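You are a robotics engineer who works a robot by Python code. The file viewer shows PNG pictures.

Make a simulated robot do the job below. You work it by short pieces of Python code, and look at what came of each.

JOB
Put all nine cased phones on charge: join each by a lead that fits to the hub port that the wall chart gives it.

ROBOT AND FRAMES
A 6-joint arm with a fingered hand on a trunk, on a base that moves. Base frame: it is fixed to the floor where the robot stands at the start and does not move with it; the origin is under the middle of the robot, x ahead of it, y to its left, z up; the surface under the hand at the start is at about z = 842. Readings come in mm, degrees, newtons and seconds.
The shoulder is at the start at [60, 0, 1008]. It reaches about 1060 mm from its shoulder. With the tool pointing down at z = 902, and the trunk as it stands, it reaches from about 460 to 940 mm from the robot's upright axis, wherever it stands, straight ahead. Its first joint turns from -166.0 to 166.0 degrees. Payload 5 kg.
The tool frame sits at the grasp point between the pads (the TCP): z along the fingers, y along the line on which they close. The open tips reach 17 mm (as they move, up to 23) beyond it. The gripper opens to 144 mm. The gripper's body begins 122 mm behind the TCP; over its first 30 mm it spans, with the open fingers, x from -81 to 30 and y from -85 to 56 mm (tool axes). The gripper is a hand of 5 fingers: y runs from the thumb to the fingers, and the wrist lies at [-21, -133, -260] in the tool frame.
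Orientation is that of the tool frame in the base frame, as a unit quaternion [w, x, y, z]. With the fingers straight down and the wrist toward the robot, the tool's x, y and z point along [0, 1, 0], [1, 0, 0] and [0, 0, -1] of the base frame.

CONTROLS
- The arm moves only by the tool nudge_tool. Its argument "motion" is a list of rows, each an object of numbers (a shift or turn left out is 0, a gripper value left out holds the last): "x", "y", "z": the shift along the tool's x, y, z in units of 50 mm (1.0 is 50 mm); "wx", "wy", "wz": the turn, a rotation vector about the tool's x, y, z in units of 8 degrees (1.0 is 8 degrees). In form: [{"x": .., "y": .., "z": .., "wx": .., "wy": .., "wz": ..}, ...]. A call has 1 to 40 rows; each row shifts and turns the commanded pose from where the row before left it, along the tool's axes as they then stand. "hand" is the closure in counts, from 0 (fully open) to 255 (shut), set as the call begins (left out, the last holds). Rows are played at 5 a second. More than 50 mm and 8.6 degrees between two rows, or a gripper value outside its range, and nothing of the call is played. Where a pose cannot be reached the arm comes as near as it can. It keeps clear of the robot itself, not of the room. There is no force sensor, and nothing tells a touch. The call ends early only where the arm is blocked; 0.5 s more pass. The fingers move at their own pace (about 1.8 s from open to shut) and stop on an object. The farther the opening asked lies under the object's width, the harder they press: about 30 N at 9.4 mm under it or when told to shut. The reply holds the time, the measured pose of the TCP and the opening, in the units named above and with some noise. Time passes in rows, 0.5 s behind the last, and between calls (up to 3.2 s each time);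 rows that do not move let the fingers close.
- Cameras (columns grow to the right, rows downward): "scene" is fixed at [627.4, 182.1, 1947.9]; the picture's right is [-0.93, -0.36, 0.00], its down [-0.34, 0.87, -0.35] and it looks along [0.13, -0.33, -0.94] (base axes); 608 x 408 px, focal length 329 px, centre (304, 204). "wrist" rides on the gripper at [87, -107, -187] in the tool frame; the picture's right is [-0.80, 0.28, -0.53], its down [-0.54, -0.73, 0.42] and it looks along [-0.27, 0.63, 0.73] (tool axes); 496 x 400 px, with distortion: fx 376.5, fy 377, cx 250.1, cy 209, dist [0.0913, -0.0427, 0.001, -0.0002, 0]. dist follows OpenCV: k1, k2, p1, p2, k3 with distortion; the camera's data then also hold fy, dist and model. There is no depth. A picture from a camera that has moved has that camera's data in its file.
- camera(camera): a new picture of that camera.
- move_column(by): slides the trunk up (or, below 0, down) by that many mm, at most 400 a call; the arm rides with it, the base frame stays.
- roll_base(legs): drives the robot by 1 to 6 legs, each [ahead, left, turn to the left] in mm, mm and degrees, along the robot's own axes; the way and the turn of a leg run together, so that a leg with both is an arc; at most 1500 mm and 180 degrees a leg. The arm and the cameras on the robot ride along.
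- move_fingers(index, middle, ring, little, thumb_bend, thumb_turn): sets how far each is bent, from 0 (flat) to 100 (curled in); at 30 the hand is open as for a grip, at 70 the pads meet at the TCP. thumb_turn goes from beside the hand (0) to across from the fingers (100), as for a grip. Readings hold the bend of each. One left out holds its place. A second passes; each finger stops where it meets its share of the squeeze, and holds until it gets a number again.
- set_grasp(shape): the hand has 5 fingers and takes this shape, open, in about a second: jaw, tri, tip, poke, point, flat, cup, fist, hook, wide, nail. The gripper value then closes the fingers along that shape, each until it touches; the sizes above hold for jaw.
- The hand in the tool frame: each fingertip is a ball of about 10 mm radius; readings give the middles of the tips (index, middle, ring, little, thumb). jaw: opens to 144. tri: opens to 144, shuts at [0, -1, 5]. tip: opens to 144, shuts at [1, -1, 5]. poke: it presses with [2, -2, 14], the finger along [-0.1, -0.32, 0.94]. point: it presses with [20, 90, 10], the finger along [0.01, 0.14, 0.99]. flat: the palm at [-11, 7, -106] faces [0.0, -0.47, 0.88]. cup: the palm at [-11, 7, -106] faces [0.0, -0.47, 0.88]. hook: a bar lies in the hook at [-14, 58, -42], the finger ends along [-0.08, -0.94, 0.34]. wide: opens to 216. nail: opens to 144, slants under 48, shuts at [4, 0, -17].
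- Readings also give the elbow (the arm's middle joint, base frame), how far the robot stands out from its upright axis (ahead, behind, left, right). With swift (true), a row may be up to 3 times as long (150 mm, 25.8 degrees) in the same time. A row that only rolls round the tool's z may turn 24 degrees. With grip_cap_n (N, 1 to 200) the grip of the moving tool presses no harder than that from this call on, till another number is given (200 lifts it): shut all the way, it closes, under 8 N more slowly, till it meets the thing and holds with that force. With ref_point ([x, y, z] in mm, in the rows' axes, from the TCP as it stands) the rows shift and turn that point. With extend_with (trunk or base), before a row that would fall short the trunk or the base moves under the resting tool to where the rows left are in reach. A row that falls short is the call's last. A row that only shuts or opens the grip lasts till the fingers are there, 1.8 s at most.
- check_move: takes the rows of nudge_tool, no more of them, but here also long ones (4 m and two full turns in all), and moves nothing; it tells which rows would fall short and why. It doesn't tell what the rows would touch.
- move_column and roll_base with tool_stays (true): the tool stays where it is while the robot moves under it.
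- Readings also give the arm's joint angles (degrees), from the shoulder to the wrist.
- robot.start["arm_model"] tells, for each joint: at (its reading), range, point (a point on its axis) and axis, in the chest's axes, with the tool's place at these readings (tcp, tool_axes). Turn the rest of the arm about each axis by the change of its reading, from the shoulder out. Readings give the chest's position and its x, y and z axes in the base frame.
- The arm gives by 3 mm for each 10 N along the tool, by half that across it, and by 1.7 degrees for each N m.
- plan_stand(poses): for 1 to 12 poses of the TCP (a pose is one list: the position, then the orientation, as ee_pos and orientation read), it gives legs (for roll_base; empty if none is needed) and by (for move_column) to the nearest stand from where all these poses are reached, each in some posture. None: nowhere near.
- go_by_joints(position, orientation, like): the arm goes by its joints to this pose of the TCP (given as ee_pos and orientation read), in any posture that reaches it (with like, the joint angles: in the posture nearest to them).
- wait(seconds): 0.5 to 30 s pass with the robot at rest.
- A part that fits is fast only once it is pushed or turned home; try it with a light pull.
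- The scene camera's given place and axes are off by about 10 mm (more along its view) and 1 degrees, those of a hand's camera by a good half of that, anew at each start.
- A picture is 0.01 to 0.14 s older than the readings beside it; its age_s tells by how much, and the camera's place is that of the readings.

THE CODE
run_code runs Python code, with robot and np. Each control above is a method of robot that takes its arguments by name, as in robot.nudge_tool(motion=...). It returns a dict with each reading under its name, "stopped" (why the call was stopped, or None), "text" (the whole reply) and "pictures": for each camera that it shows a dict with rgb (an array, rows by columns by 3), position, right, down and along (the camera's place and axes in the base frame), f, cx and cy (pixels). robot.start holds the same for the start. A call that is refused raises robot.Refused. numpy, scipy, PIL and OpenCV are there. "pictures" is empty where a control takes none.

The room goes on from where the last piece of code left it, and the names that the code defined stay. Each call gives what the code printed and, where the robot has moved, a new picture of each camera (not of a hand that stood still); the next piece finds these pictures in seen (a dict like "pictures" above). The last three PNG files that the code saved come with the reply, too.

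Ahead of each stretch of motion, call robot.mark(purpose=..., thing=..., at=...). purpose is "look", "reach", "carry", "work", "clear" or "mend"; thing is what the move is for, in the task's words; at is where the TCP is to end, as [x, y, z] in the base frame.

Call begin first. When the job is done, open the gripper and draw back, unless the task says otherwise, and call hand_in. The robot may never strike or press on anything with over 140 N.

Request:
begin()

```text
The code runs in /workdir/runs/start0.
t: 0.0
ee_pos: [381.8, -338.9, 1127.2]
orientation: [0.0, 0.707, 0.707, 0.0]
gripper_width: 143.9
shape: jaw
bend: [30.0, 30.0, 30.0, 30.0, 30.0, 97.0]
fingertips: [[9.2, 81.0, 4.6], [-16.4, 82.5, 5.3], [-39.1, 82.8, -0.2], [-61.3, 80.3, -26.3], [1.2, -82.5, 3.2]]
joint angles: [62.3, -7.4, 0.0, 99.6, 9.3, 85.4, -93.2]
elbow: [57.0, 6.5, 1364.4]
trunk travel left (down, up): [-417.0, 173.0]
robot x, y, heading: [2.4, 1.5, -0.2]
stands out: [490.0, 319.0, 319.0, 426.0]
chest position: [-0.2, -0.6, 1008.7]
chest axes: [[1.0, 0.0, -0.0002], [0.0, 1.0, 0.0004], [0.0002, -0.0004, 1.0]]
at 0 s; pictures: scene, wrist
```

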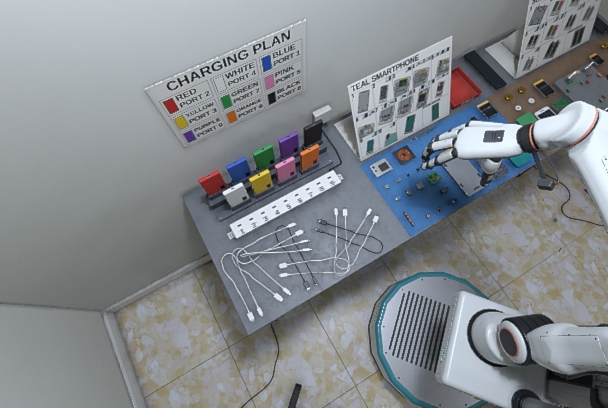

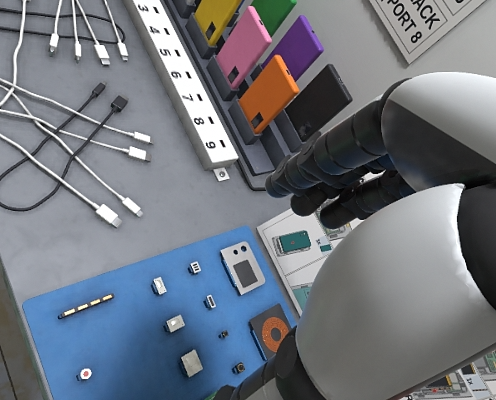

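```python
import numpy as np, cv2
from PIL import Image
print(robot.start.keys())
for k,v in robot.start.items():
    if k!='pictures': print(k, v)
P=robot.start['pictures']
for n,p in P.items():
    print(n,{k:(v if k!='rgb' else v.shape) for k,v in p.items()})
def save(img,name,box=None,s=1):
    im=Image.fromarray(img)
    if box: im=im.crop(box)
    im=im.resize((int(im.width*s),int(im.height*s)),Image.LANCZOS)
    im.save(name)
save(P['scene']['rgb'],'a.png',(135,10,355,180),6)
save(P['scene']['rgb'],'b.png',(180,130,420,340),6)
save(P['wrist']['rgb'],'c.png',None,3)
```

```text
dict_keys(['stopped', 'text', 't', 'ee_pos', 'orientation', 'gripper_width', 'shape', 'bend', 'fingertips', 'joint angles', 'elbow', 'trunk travel left (down, up)', 'robot x, y, heading', 'stands out', 'chest position', 'chest axes', 'pictures', 'arm_model'])
stopped None
text t: 0.0
ee_pos: [381.8, -338.9, 1127.2]
orientation: [0.0, 0.707, 0.707, 0.0]
gripper_width: 143.9
shape: jaw
bend: [30.0, 30.0, 30.0, 30.0, 30.0, 97.0]
fingertips: [[9.2, 81.0, 4.6], [-16.4, 82.5, 5.3], [-39.1, 82.8, -0.2], [-61.3, 80.3, -26.3], [1.2, -82.5, 3.2]]
joint angles: [62.3, -7.4, 0.0, 99.6, 9.3, 85.4, -93.2]
elbow: [57.0, 6.5, 1364.4]
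trunk travel left (down, up): [-417.0, 173.0]
robot x, y, heading: [2.4, 1.5, -0.2]
stands out: [490.0, 319.0, 319.0, 426.0]
chest position: [-0.2, -0.6, 1008.7]
chest axes: [[1.0, 0.0, -0.0002], [0.0, 1.0, 0.0004], [0.0002, -0.0004, 1.0]]
t 0.0
ee_pos [381.8, -338.9, 1127.2]
orientation [0.0, 0.707, 0.707, 0.0]
gripper_width 143.9
shape jaw
bend [30.0, 30.0, 30.0, 30.0, 30.0, 97.0]
fingertips [[9.2, 81.0, 4.6], [-16.4, 82.5, 5.3], [-39.1, 82.8, -0.2], [-61.3, 80.3, -26.3], [1.2, -82.5, 3.2]]
joint angles [62.3, -7.4, 0.0, 99.6, 9.3, 85.4, -93.2]
elbow [57.0, 6.5, 1364.4]
trunk travel left (down, up) [-417.0, 173.0]
robot x, y, heading [2.4, 1.5, -0.2]
stands out [490.0, 319.0, 319.0, 426.0]
chest position [-0.2, -0.6, 1008.7]
chest axes [[1.0, 0.0, -0.0002], [0.0, 1.0, 0.0004], [0.0002, -0.0004, 1.0]]
arm_model {'at': [62.27, -7.42, 0.0, 99.59, 9.29, 85.4, -93.25], 'range': [[-164.0, 164.0], [-84.0, 118.0], [0.0, 0.0], [2.0, 147.0], [-164.0, 164.0], [-164.0, 164.0], [-172.0, 172.0]], 'point': [[59.9, 0.3, -171.4], [59.8, 0.4, 0.3], [53.4, 12.5, 105.5], [56.6, 6.6, 356.1], [118.3, -110.8, 390.3], [248.1, -357.6, 379.8], [290.2, -357.6, 323.9]], 'axis': [[0.0002, -0.0004, -1.0], [0.8851, 0.4653, 0.0], [0.0, 0.0, 0.0], [0.8851, 0.4653, 0.0], [0.465, -0.8845, -0.0375], [0.9914, -0.0494, 0.1209], [0.6019, -0.0005, -0.7986]], 'slides': [False, False, False, False, False, False, False], 'tcp': [381.4, -336.5, 119.6], 'tool_axes': [[0.0004, 1.0, -0.0003], [1.0, -0.0004, 0.0], [0.0, -0.0003, -1.0]]}
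scene {'position': array([ 627.4,  182.1, 1947.9]), 'right': array([-0.9324, -0.3614,  0.    ]), 'down': array([-0.3383,  0.8727, -0.352 ]), 'along': array([ 0.1272, -0.3282, -0.936 ]), 'f': 328.6, 'cx': 304.0, 'cy': 204.0, 'age_s': 0.078, 'rgb': (408, 608, 3)}
wrist {'position': array([ 274.9, -250.8, 1314.7]), 'right': array([ 0.2844, -0.796 ,  0.5343]), 'down': array([-0.7253, -0.5431, -0.423 ]), 'along': array([ 0.6269, -0.2673, -0.7318]), 'f': 376.5, 'cx': 250.1, 'cy': 209.0, 'fy': 377.0, 'dist': array([ 0.0913, -0.0427,  0.001 , -0.0002,  0.    ]), 'model': 'radial', 'age_s': 0.032, 'rgb': (400, 496, 3)}
at 0 s; pictures: a.png, b.png, c.png
```

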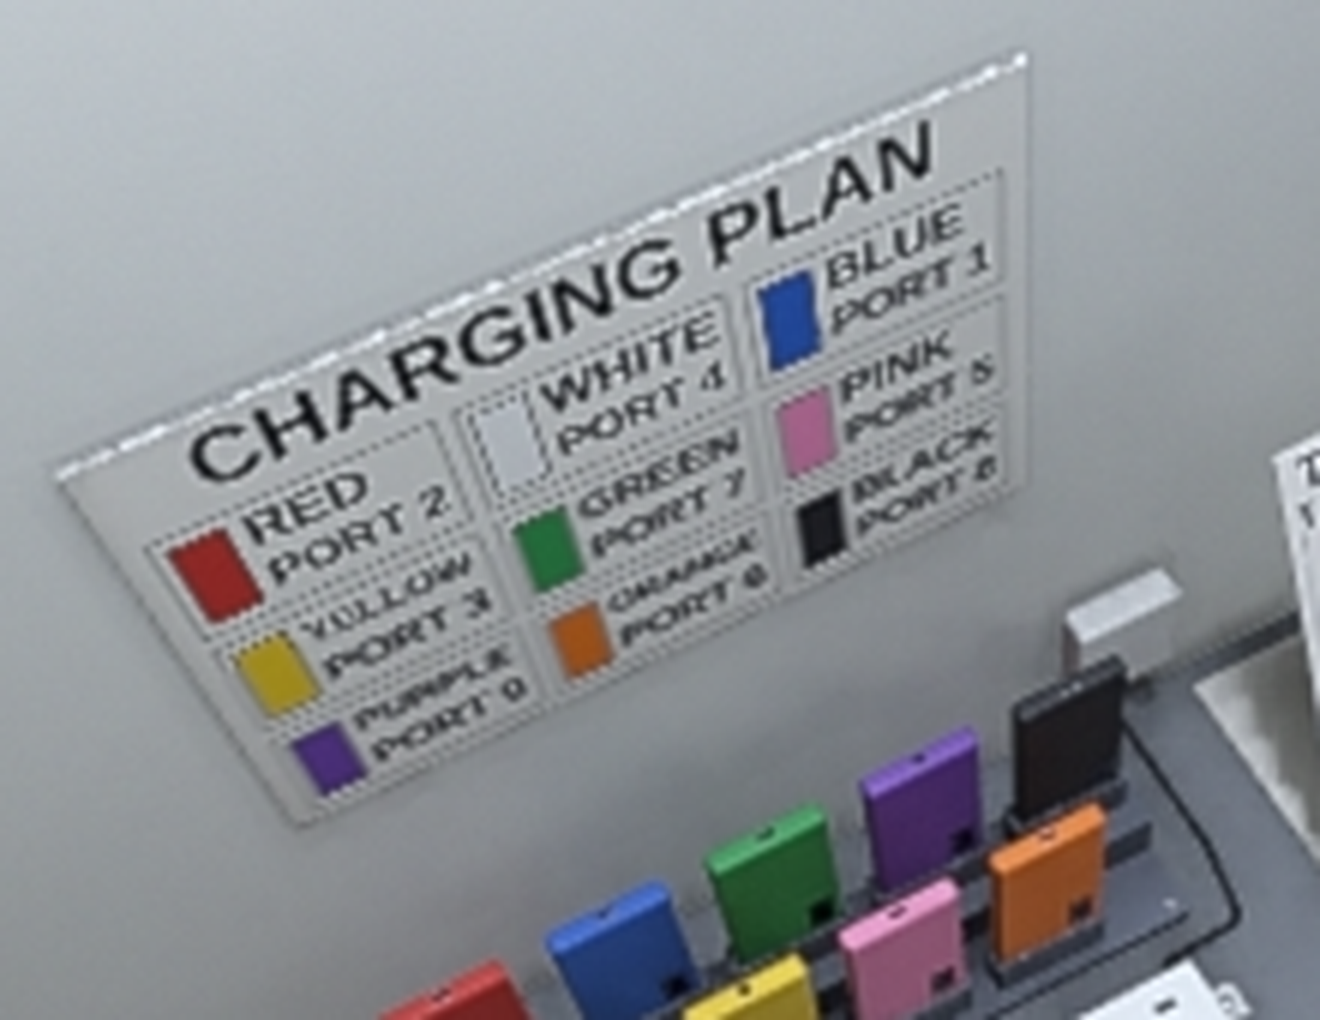

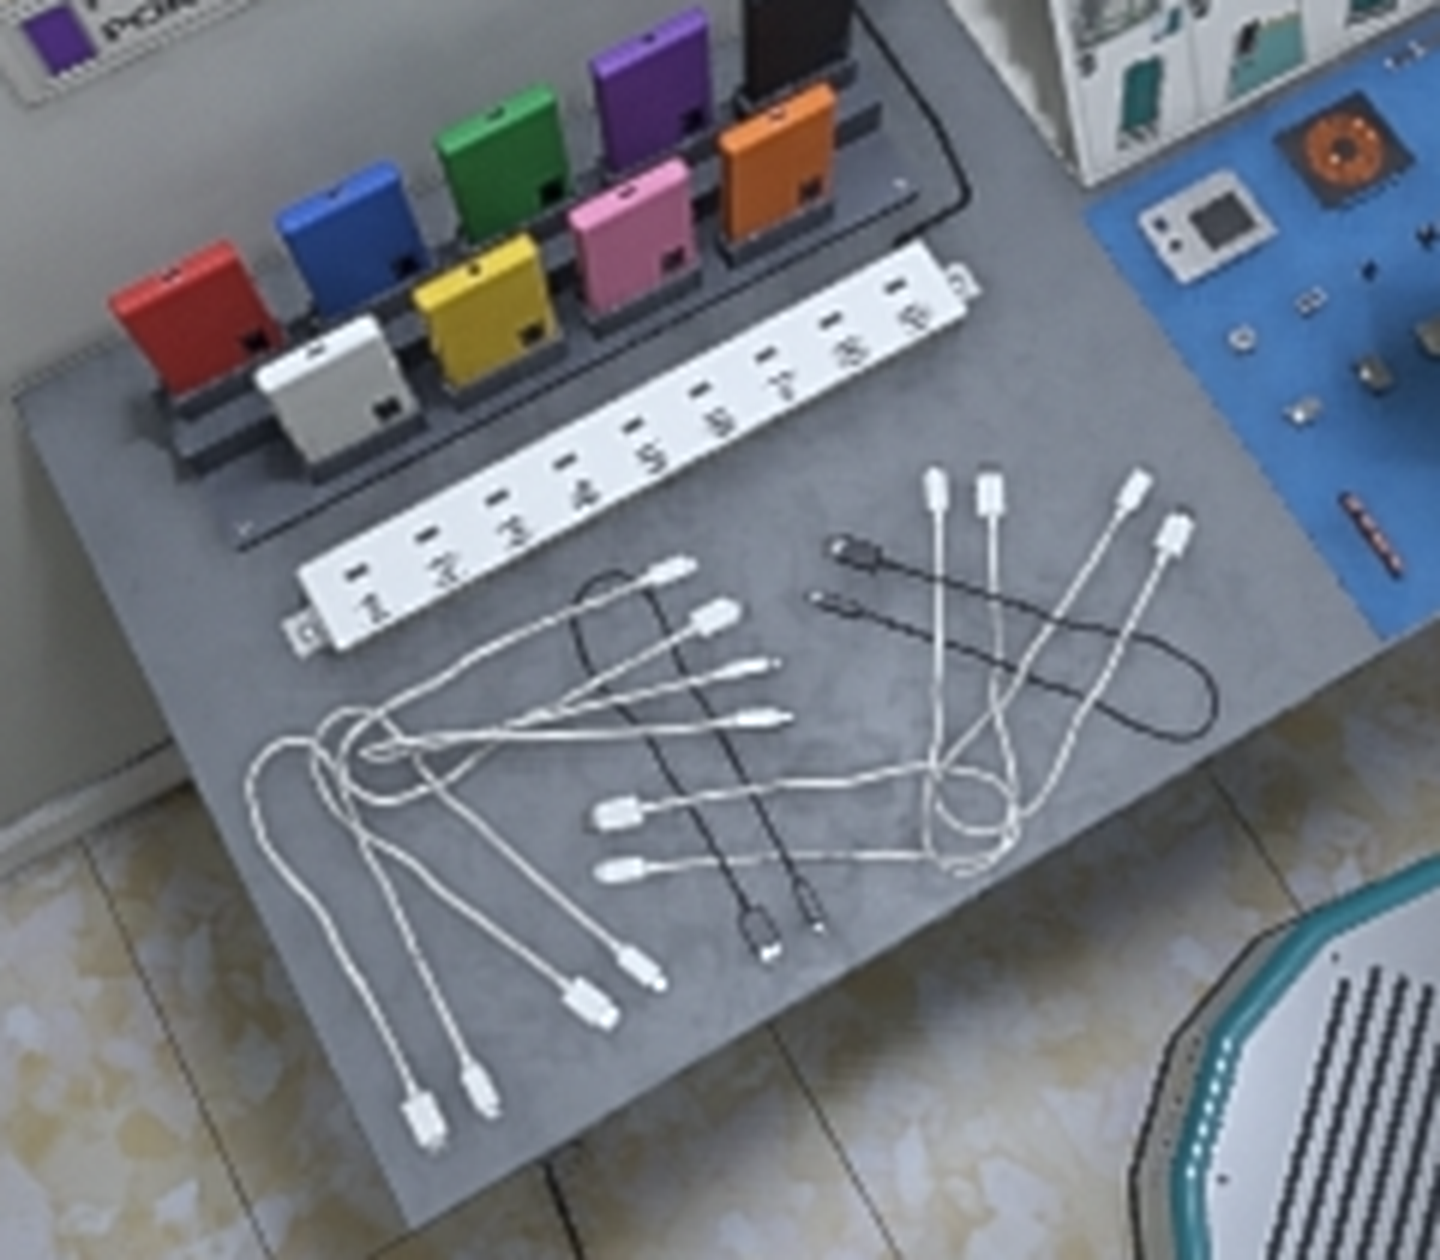

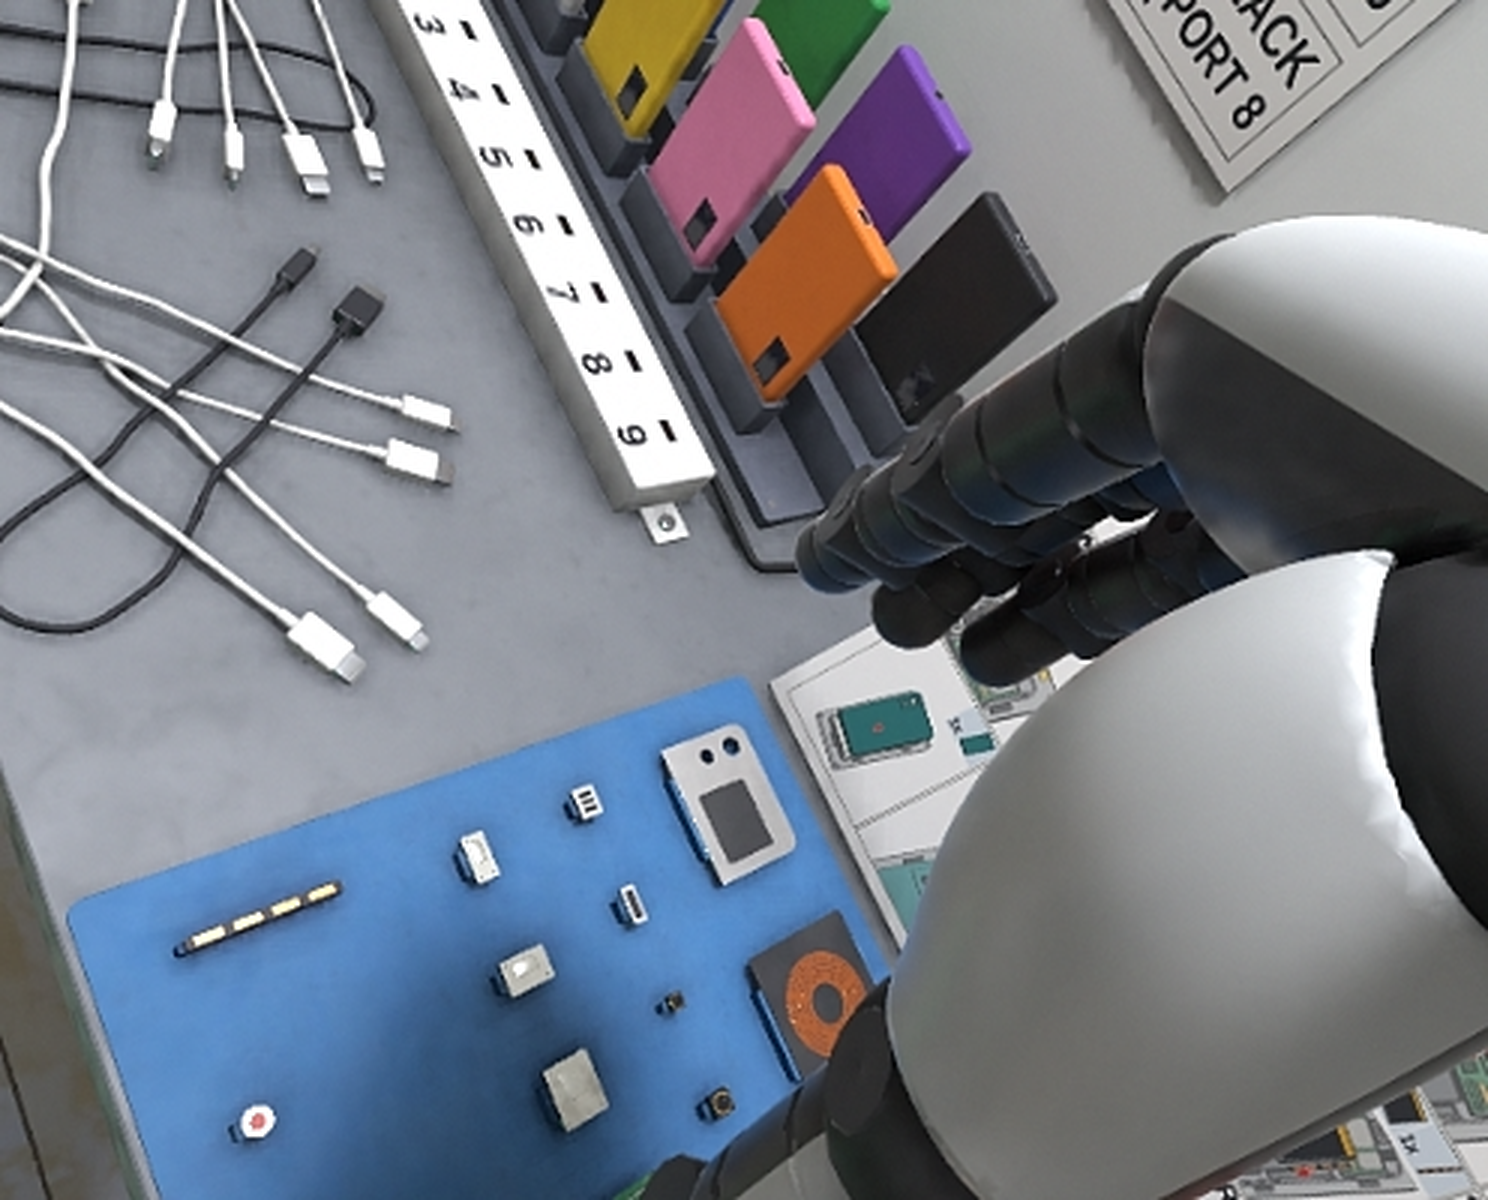

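```python
from scipy.spatial.transform import Rotation as Rot
from PIL import ImageDraw
np.set_printoptions(precision=2,suppress=True,linewidth=160)
def shot(cam,n=1):
    acc=None; ps=[]
    for i in range(n):
        r=robot.camera(camera=cam); p=r['pictures'][cam]; ps.append(p)
        acc=p['rgb'].astype(float) if acc is None else acc+p['rgb']
    q=dict(p); q['rgb']=np.clip(acc/n+.5,0,255).astype(np.uint8); q['f32']=acc/n
    for k in('position','right','down','along'): q[k]=np.mean([x[k] for x in ps],0)
    q['r']={k:v for k,v in r.items() if k!='pictures'}
    return q
def camR(p): return np.array([p['right'],p['down'],p['along']],float)
def Kd(p):
    K=np.array([[p['f'],0,p['cx']],[0,p.get('fy',p['f']),p['cy']],[0,0,1.]])
    return K,np.array(p.get('dist',np.zeros(5)),float)
def proj(p,X):
    X=np.asarray(X,float); sh=X.shape[:-1]
    c=(X.reshape(-1,3)-p['position'])@camR(p).T
    K,d=Kd(p); x=c[:,0]/c[:,2]; y=c[:,1]/c[:,2]; r2=x*x+y*y
    r2c=np.minimum(r2,1.2)
    k=1+d[0]*r2c+d[1]*r2c*r2c
    xd=x*k+2*d[2]*x*y+d[3]*(r2+2*x*x); yd=y*k+d[2]*(r2+2*y*y)+2*d[3]*x*y
    uv=np.stack([K[0,0]*xd+K[0,2],K[1,1]*yd+K[1,2]],-1); uv[c[:,2]<1]=-1e4
    return uv.reshape(sh+(2,))
def ray(p,uv):
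    K,d=Kd(p); n=cv2.undistortPoints(np.array(uv,float).reshape(-1,1,2),K,d).reshape(-1,2)
    v=np.c_[n,np.ones(len(n))]@camR(p); v/=np.linalg.norm(v,axis=1)[:,None]
    return v.reshape(np.shape(uv)[:-1]+(3,))
def onz(p,uv,z):
    v=ray(p,uv); t=(z-p['position'][2])/v[...,2]
    return p['position']+v*t[...,None]
def ortho(p,z,x0,x1,y0,y1,s=2,grid=50,name=None):
    # picture: right = -x, down = +y  (as seen by someone facing the wall)
    xs=np.arange(x1,x0,-1/s); ys=np.arange(y0,y1,1/s)
    X,Y=np.meshgrid(xs,ys); uv=proj(p,np.stack([X,Y,np.full_like(X,z)],-1)).astype(np.float32)-0.5
    im=Image.fromarray(cv2.remap(p['rgb'],uv[...,0],uv[...,1],cv2.INTER_CUBIC))
    d=ImageDraw.Draw(im,'RGBA')
    if grid:
        for x in np.arange(np.ceil(x0/grid)*grid,x1,grid):
            d.line([((x1-x)*s,0),((x1-x)*s,im.height)],fill=(255,255,0,60)); d.text(((x1-x)*s+2,2),'%d'%x,fill=(255,0,0,255))
        for y in np.arange(np.ceil(y0/grid)*grid,y1,grid):
            d.line([(0,(y-y0)*s),(im.width,(y-y0)*s)],fill=(255,255,0,60)); d.text((2,(y-y0)*s+2),'%d'%y,fill=(255,0,0,255))
    if name: im.save(name)
    return im
S0=shot('scene',8); W0=shot('wrist',8)
print(S0['r']['t'],W0['r']['t'])
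ortho(S0,842,400,1300,-800,-50,1.7,name='a.png')
ortho(W0,842,400,1300,-800,-50,1.7,name='b.png')
save(S0['rgb'],'c.png',None,2.5)
```

```text
Traceback (most recent call last):
  File "code2", line 48, in <module>
    print(S0['r']['t'],W0['r']['t'])
          ~~~~~~~^^^^^
KeyError: 't'
at 0 s; pictures: none, as the robot has not moved
```

```python
print(S0['r'])
ortho(S0,842,400,1300,-800,-50,1.7,name='a.png')
ortho(W0,842,400,1300,-800,-50,1.7,name='b.png')
save(S0['rgb'],'c.png',None,2.5)
```

```text
{'stopped': None, 'text': 'taken', 'taken': ''}
at 0 s; pictures: a.png, b.png, c.png
```

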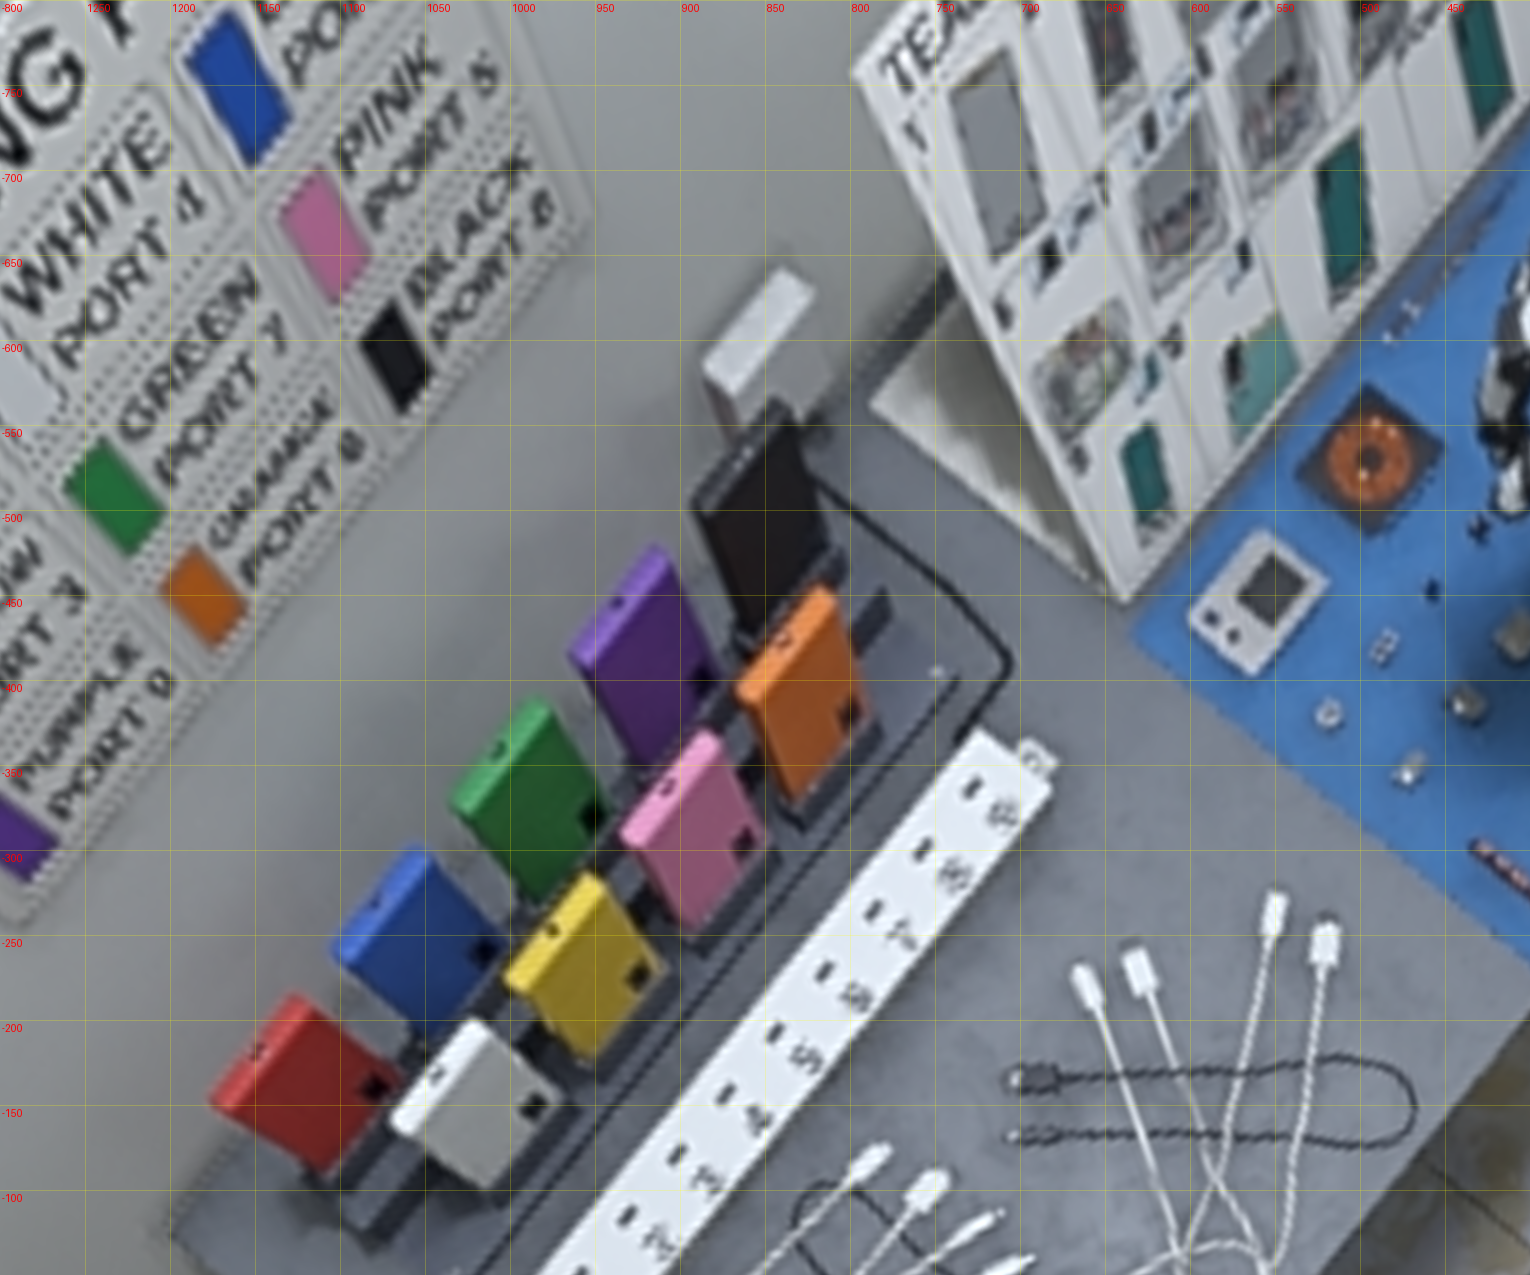

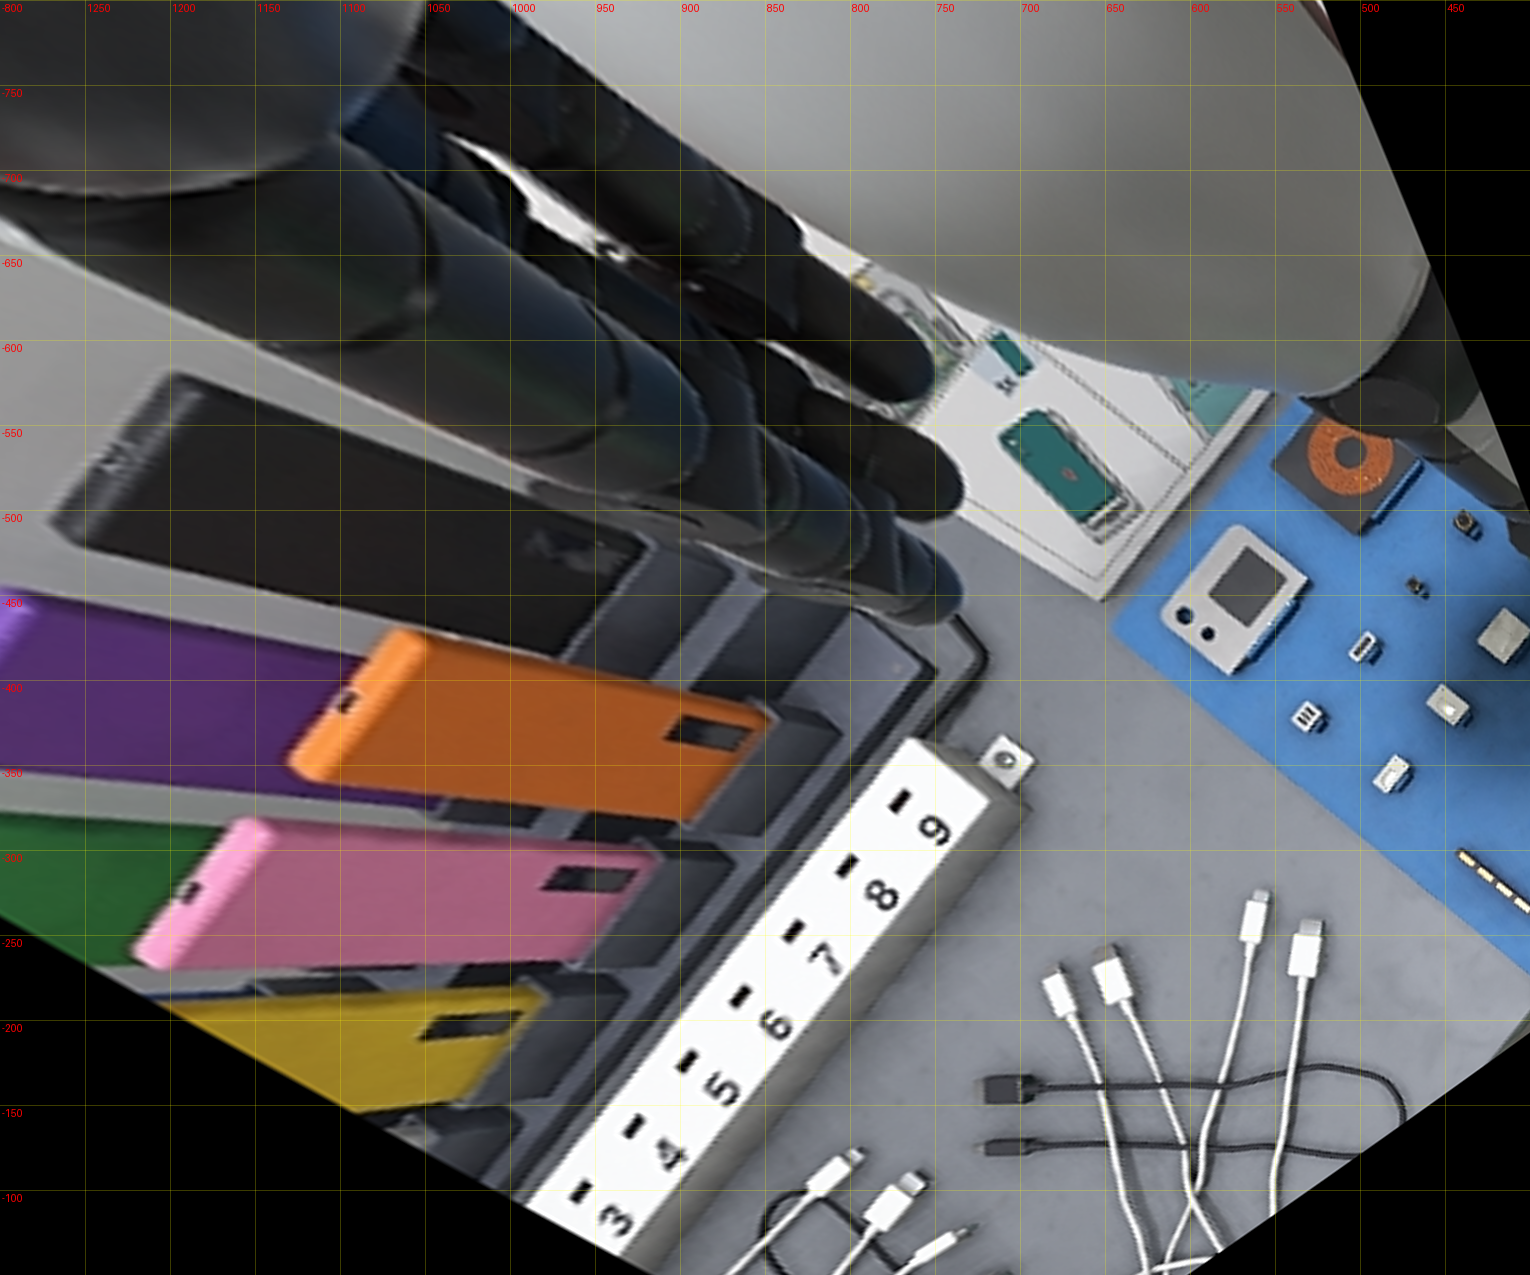

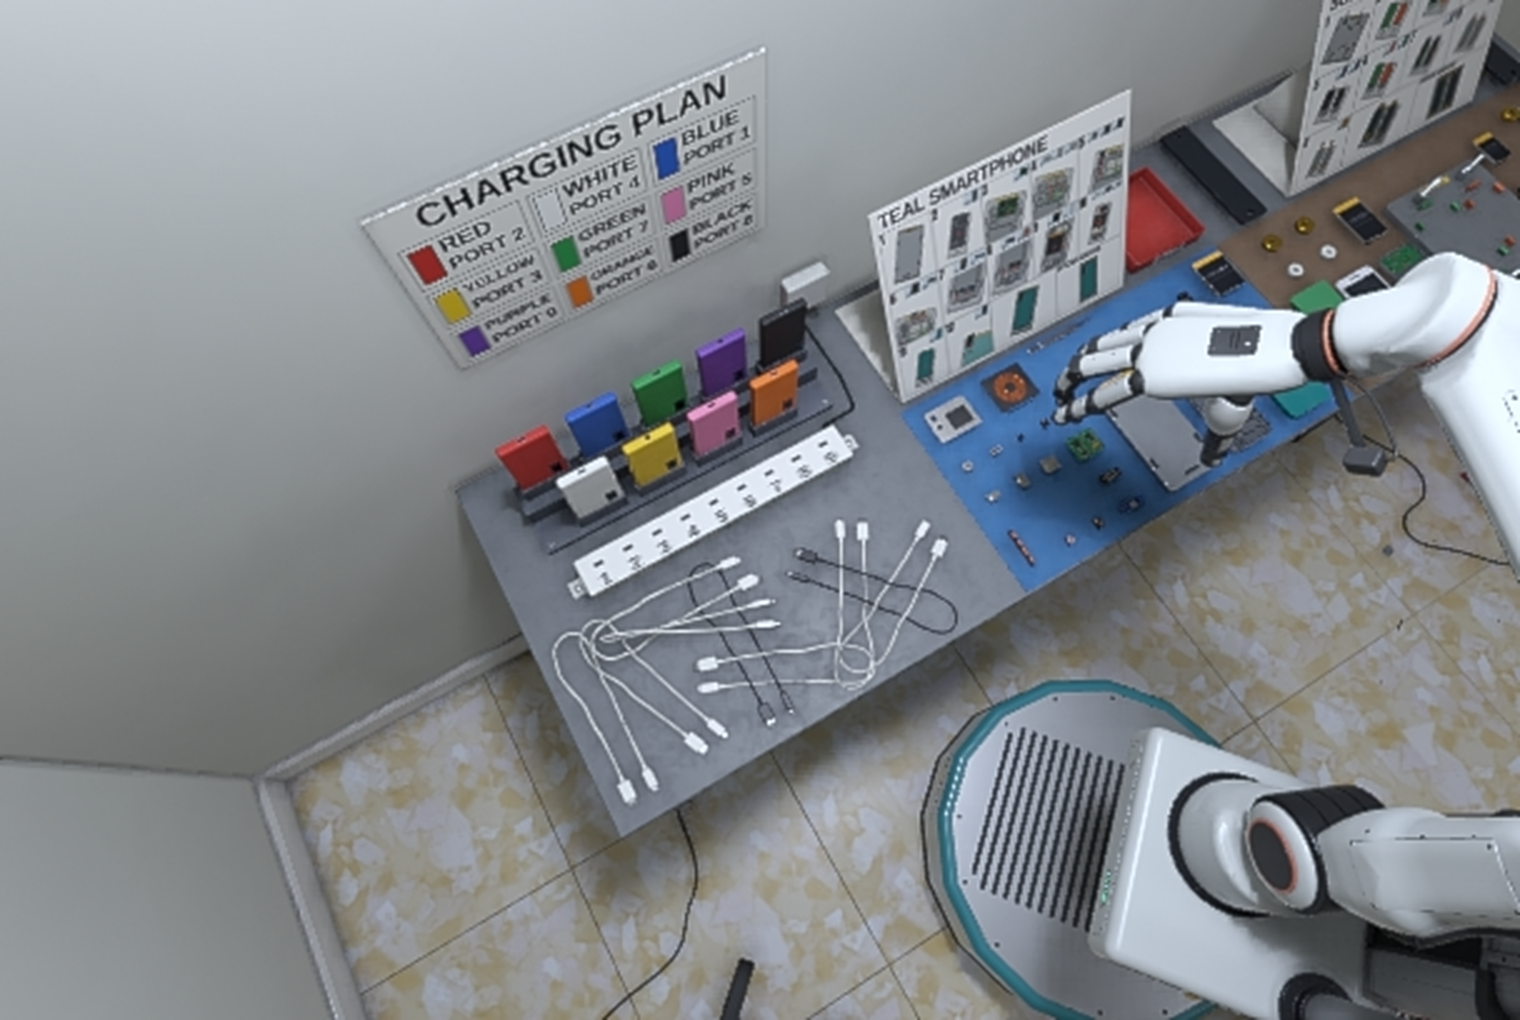

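```python
TH=np.radians(-38.3)
RT=Rot.from_euler('z',TH).as_matrix()   # bench->base ; bench X toward wall, Y to the left
def B(X): return np.asarray(X,float)@RT.T
def T(X): return np.asarray(X,float)@RT
def ortho(p,z,x0,x1,y0,y1,s=2,grid=50,name=None,gam=1):
    # picture: up = +X (wall), right = -Y
    xs=np.arange(x1,x0,-1/s); ys=np.arange(y1,y0,-1/s)
    Y,X=np.meshgrid(ys,xs); uv=proj(p,B(np.stack([X,Y,np.full_like(X,z)],-1))).astype(np.float32)-0.5
    src=p['rgb'] if gam==1 else (255*(p['rgb']/255.)**gam).astype(np.uint8)
    im=Image.fromarray(cv2.remap(src,uv[...,0],uv[...,1],cv2.INTER_CUBIC))
    d=ImageDraw.Draw(im,'RGBA')
    if grid:
        for x in np.arange(np.ceil(x0/grid)*grid,x1,grid):
            d.line([(0,(x1-x)*s),(im.width,(x1-x)*s)],fill=(255,255,0,50)); d.text((2,(x1-x)*s+2),'%d'%x,fill=(255,0,0,255))
        for y in np.arange(np.ceil(y0/grid)*grid,y1,grid):
            d.line([((y1-y)*s,0),((y1-y)*s,im.height)],fill=(255,255,0,50)); d.text(((y1-y)*s+2,2),'%d'%y,fill=(255,0,0,255))
    if name: im.save(name)
    return im
ortho(S0,842,400,1100,0,800,2,name='a.png')
ortho(W0,842,400,1100,0,800,2,name='b.png')
ortho(S0,845,420,790,330,730,4,name='c.png')
print(T(robot.start['ee_pos']))
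```

```text
[ 509.67  -29.33 1127.2 ]
at 0 s; pictures: a.png, b.png, c.png
```

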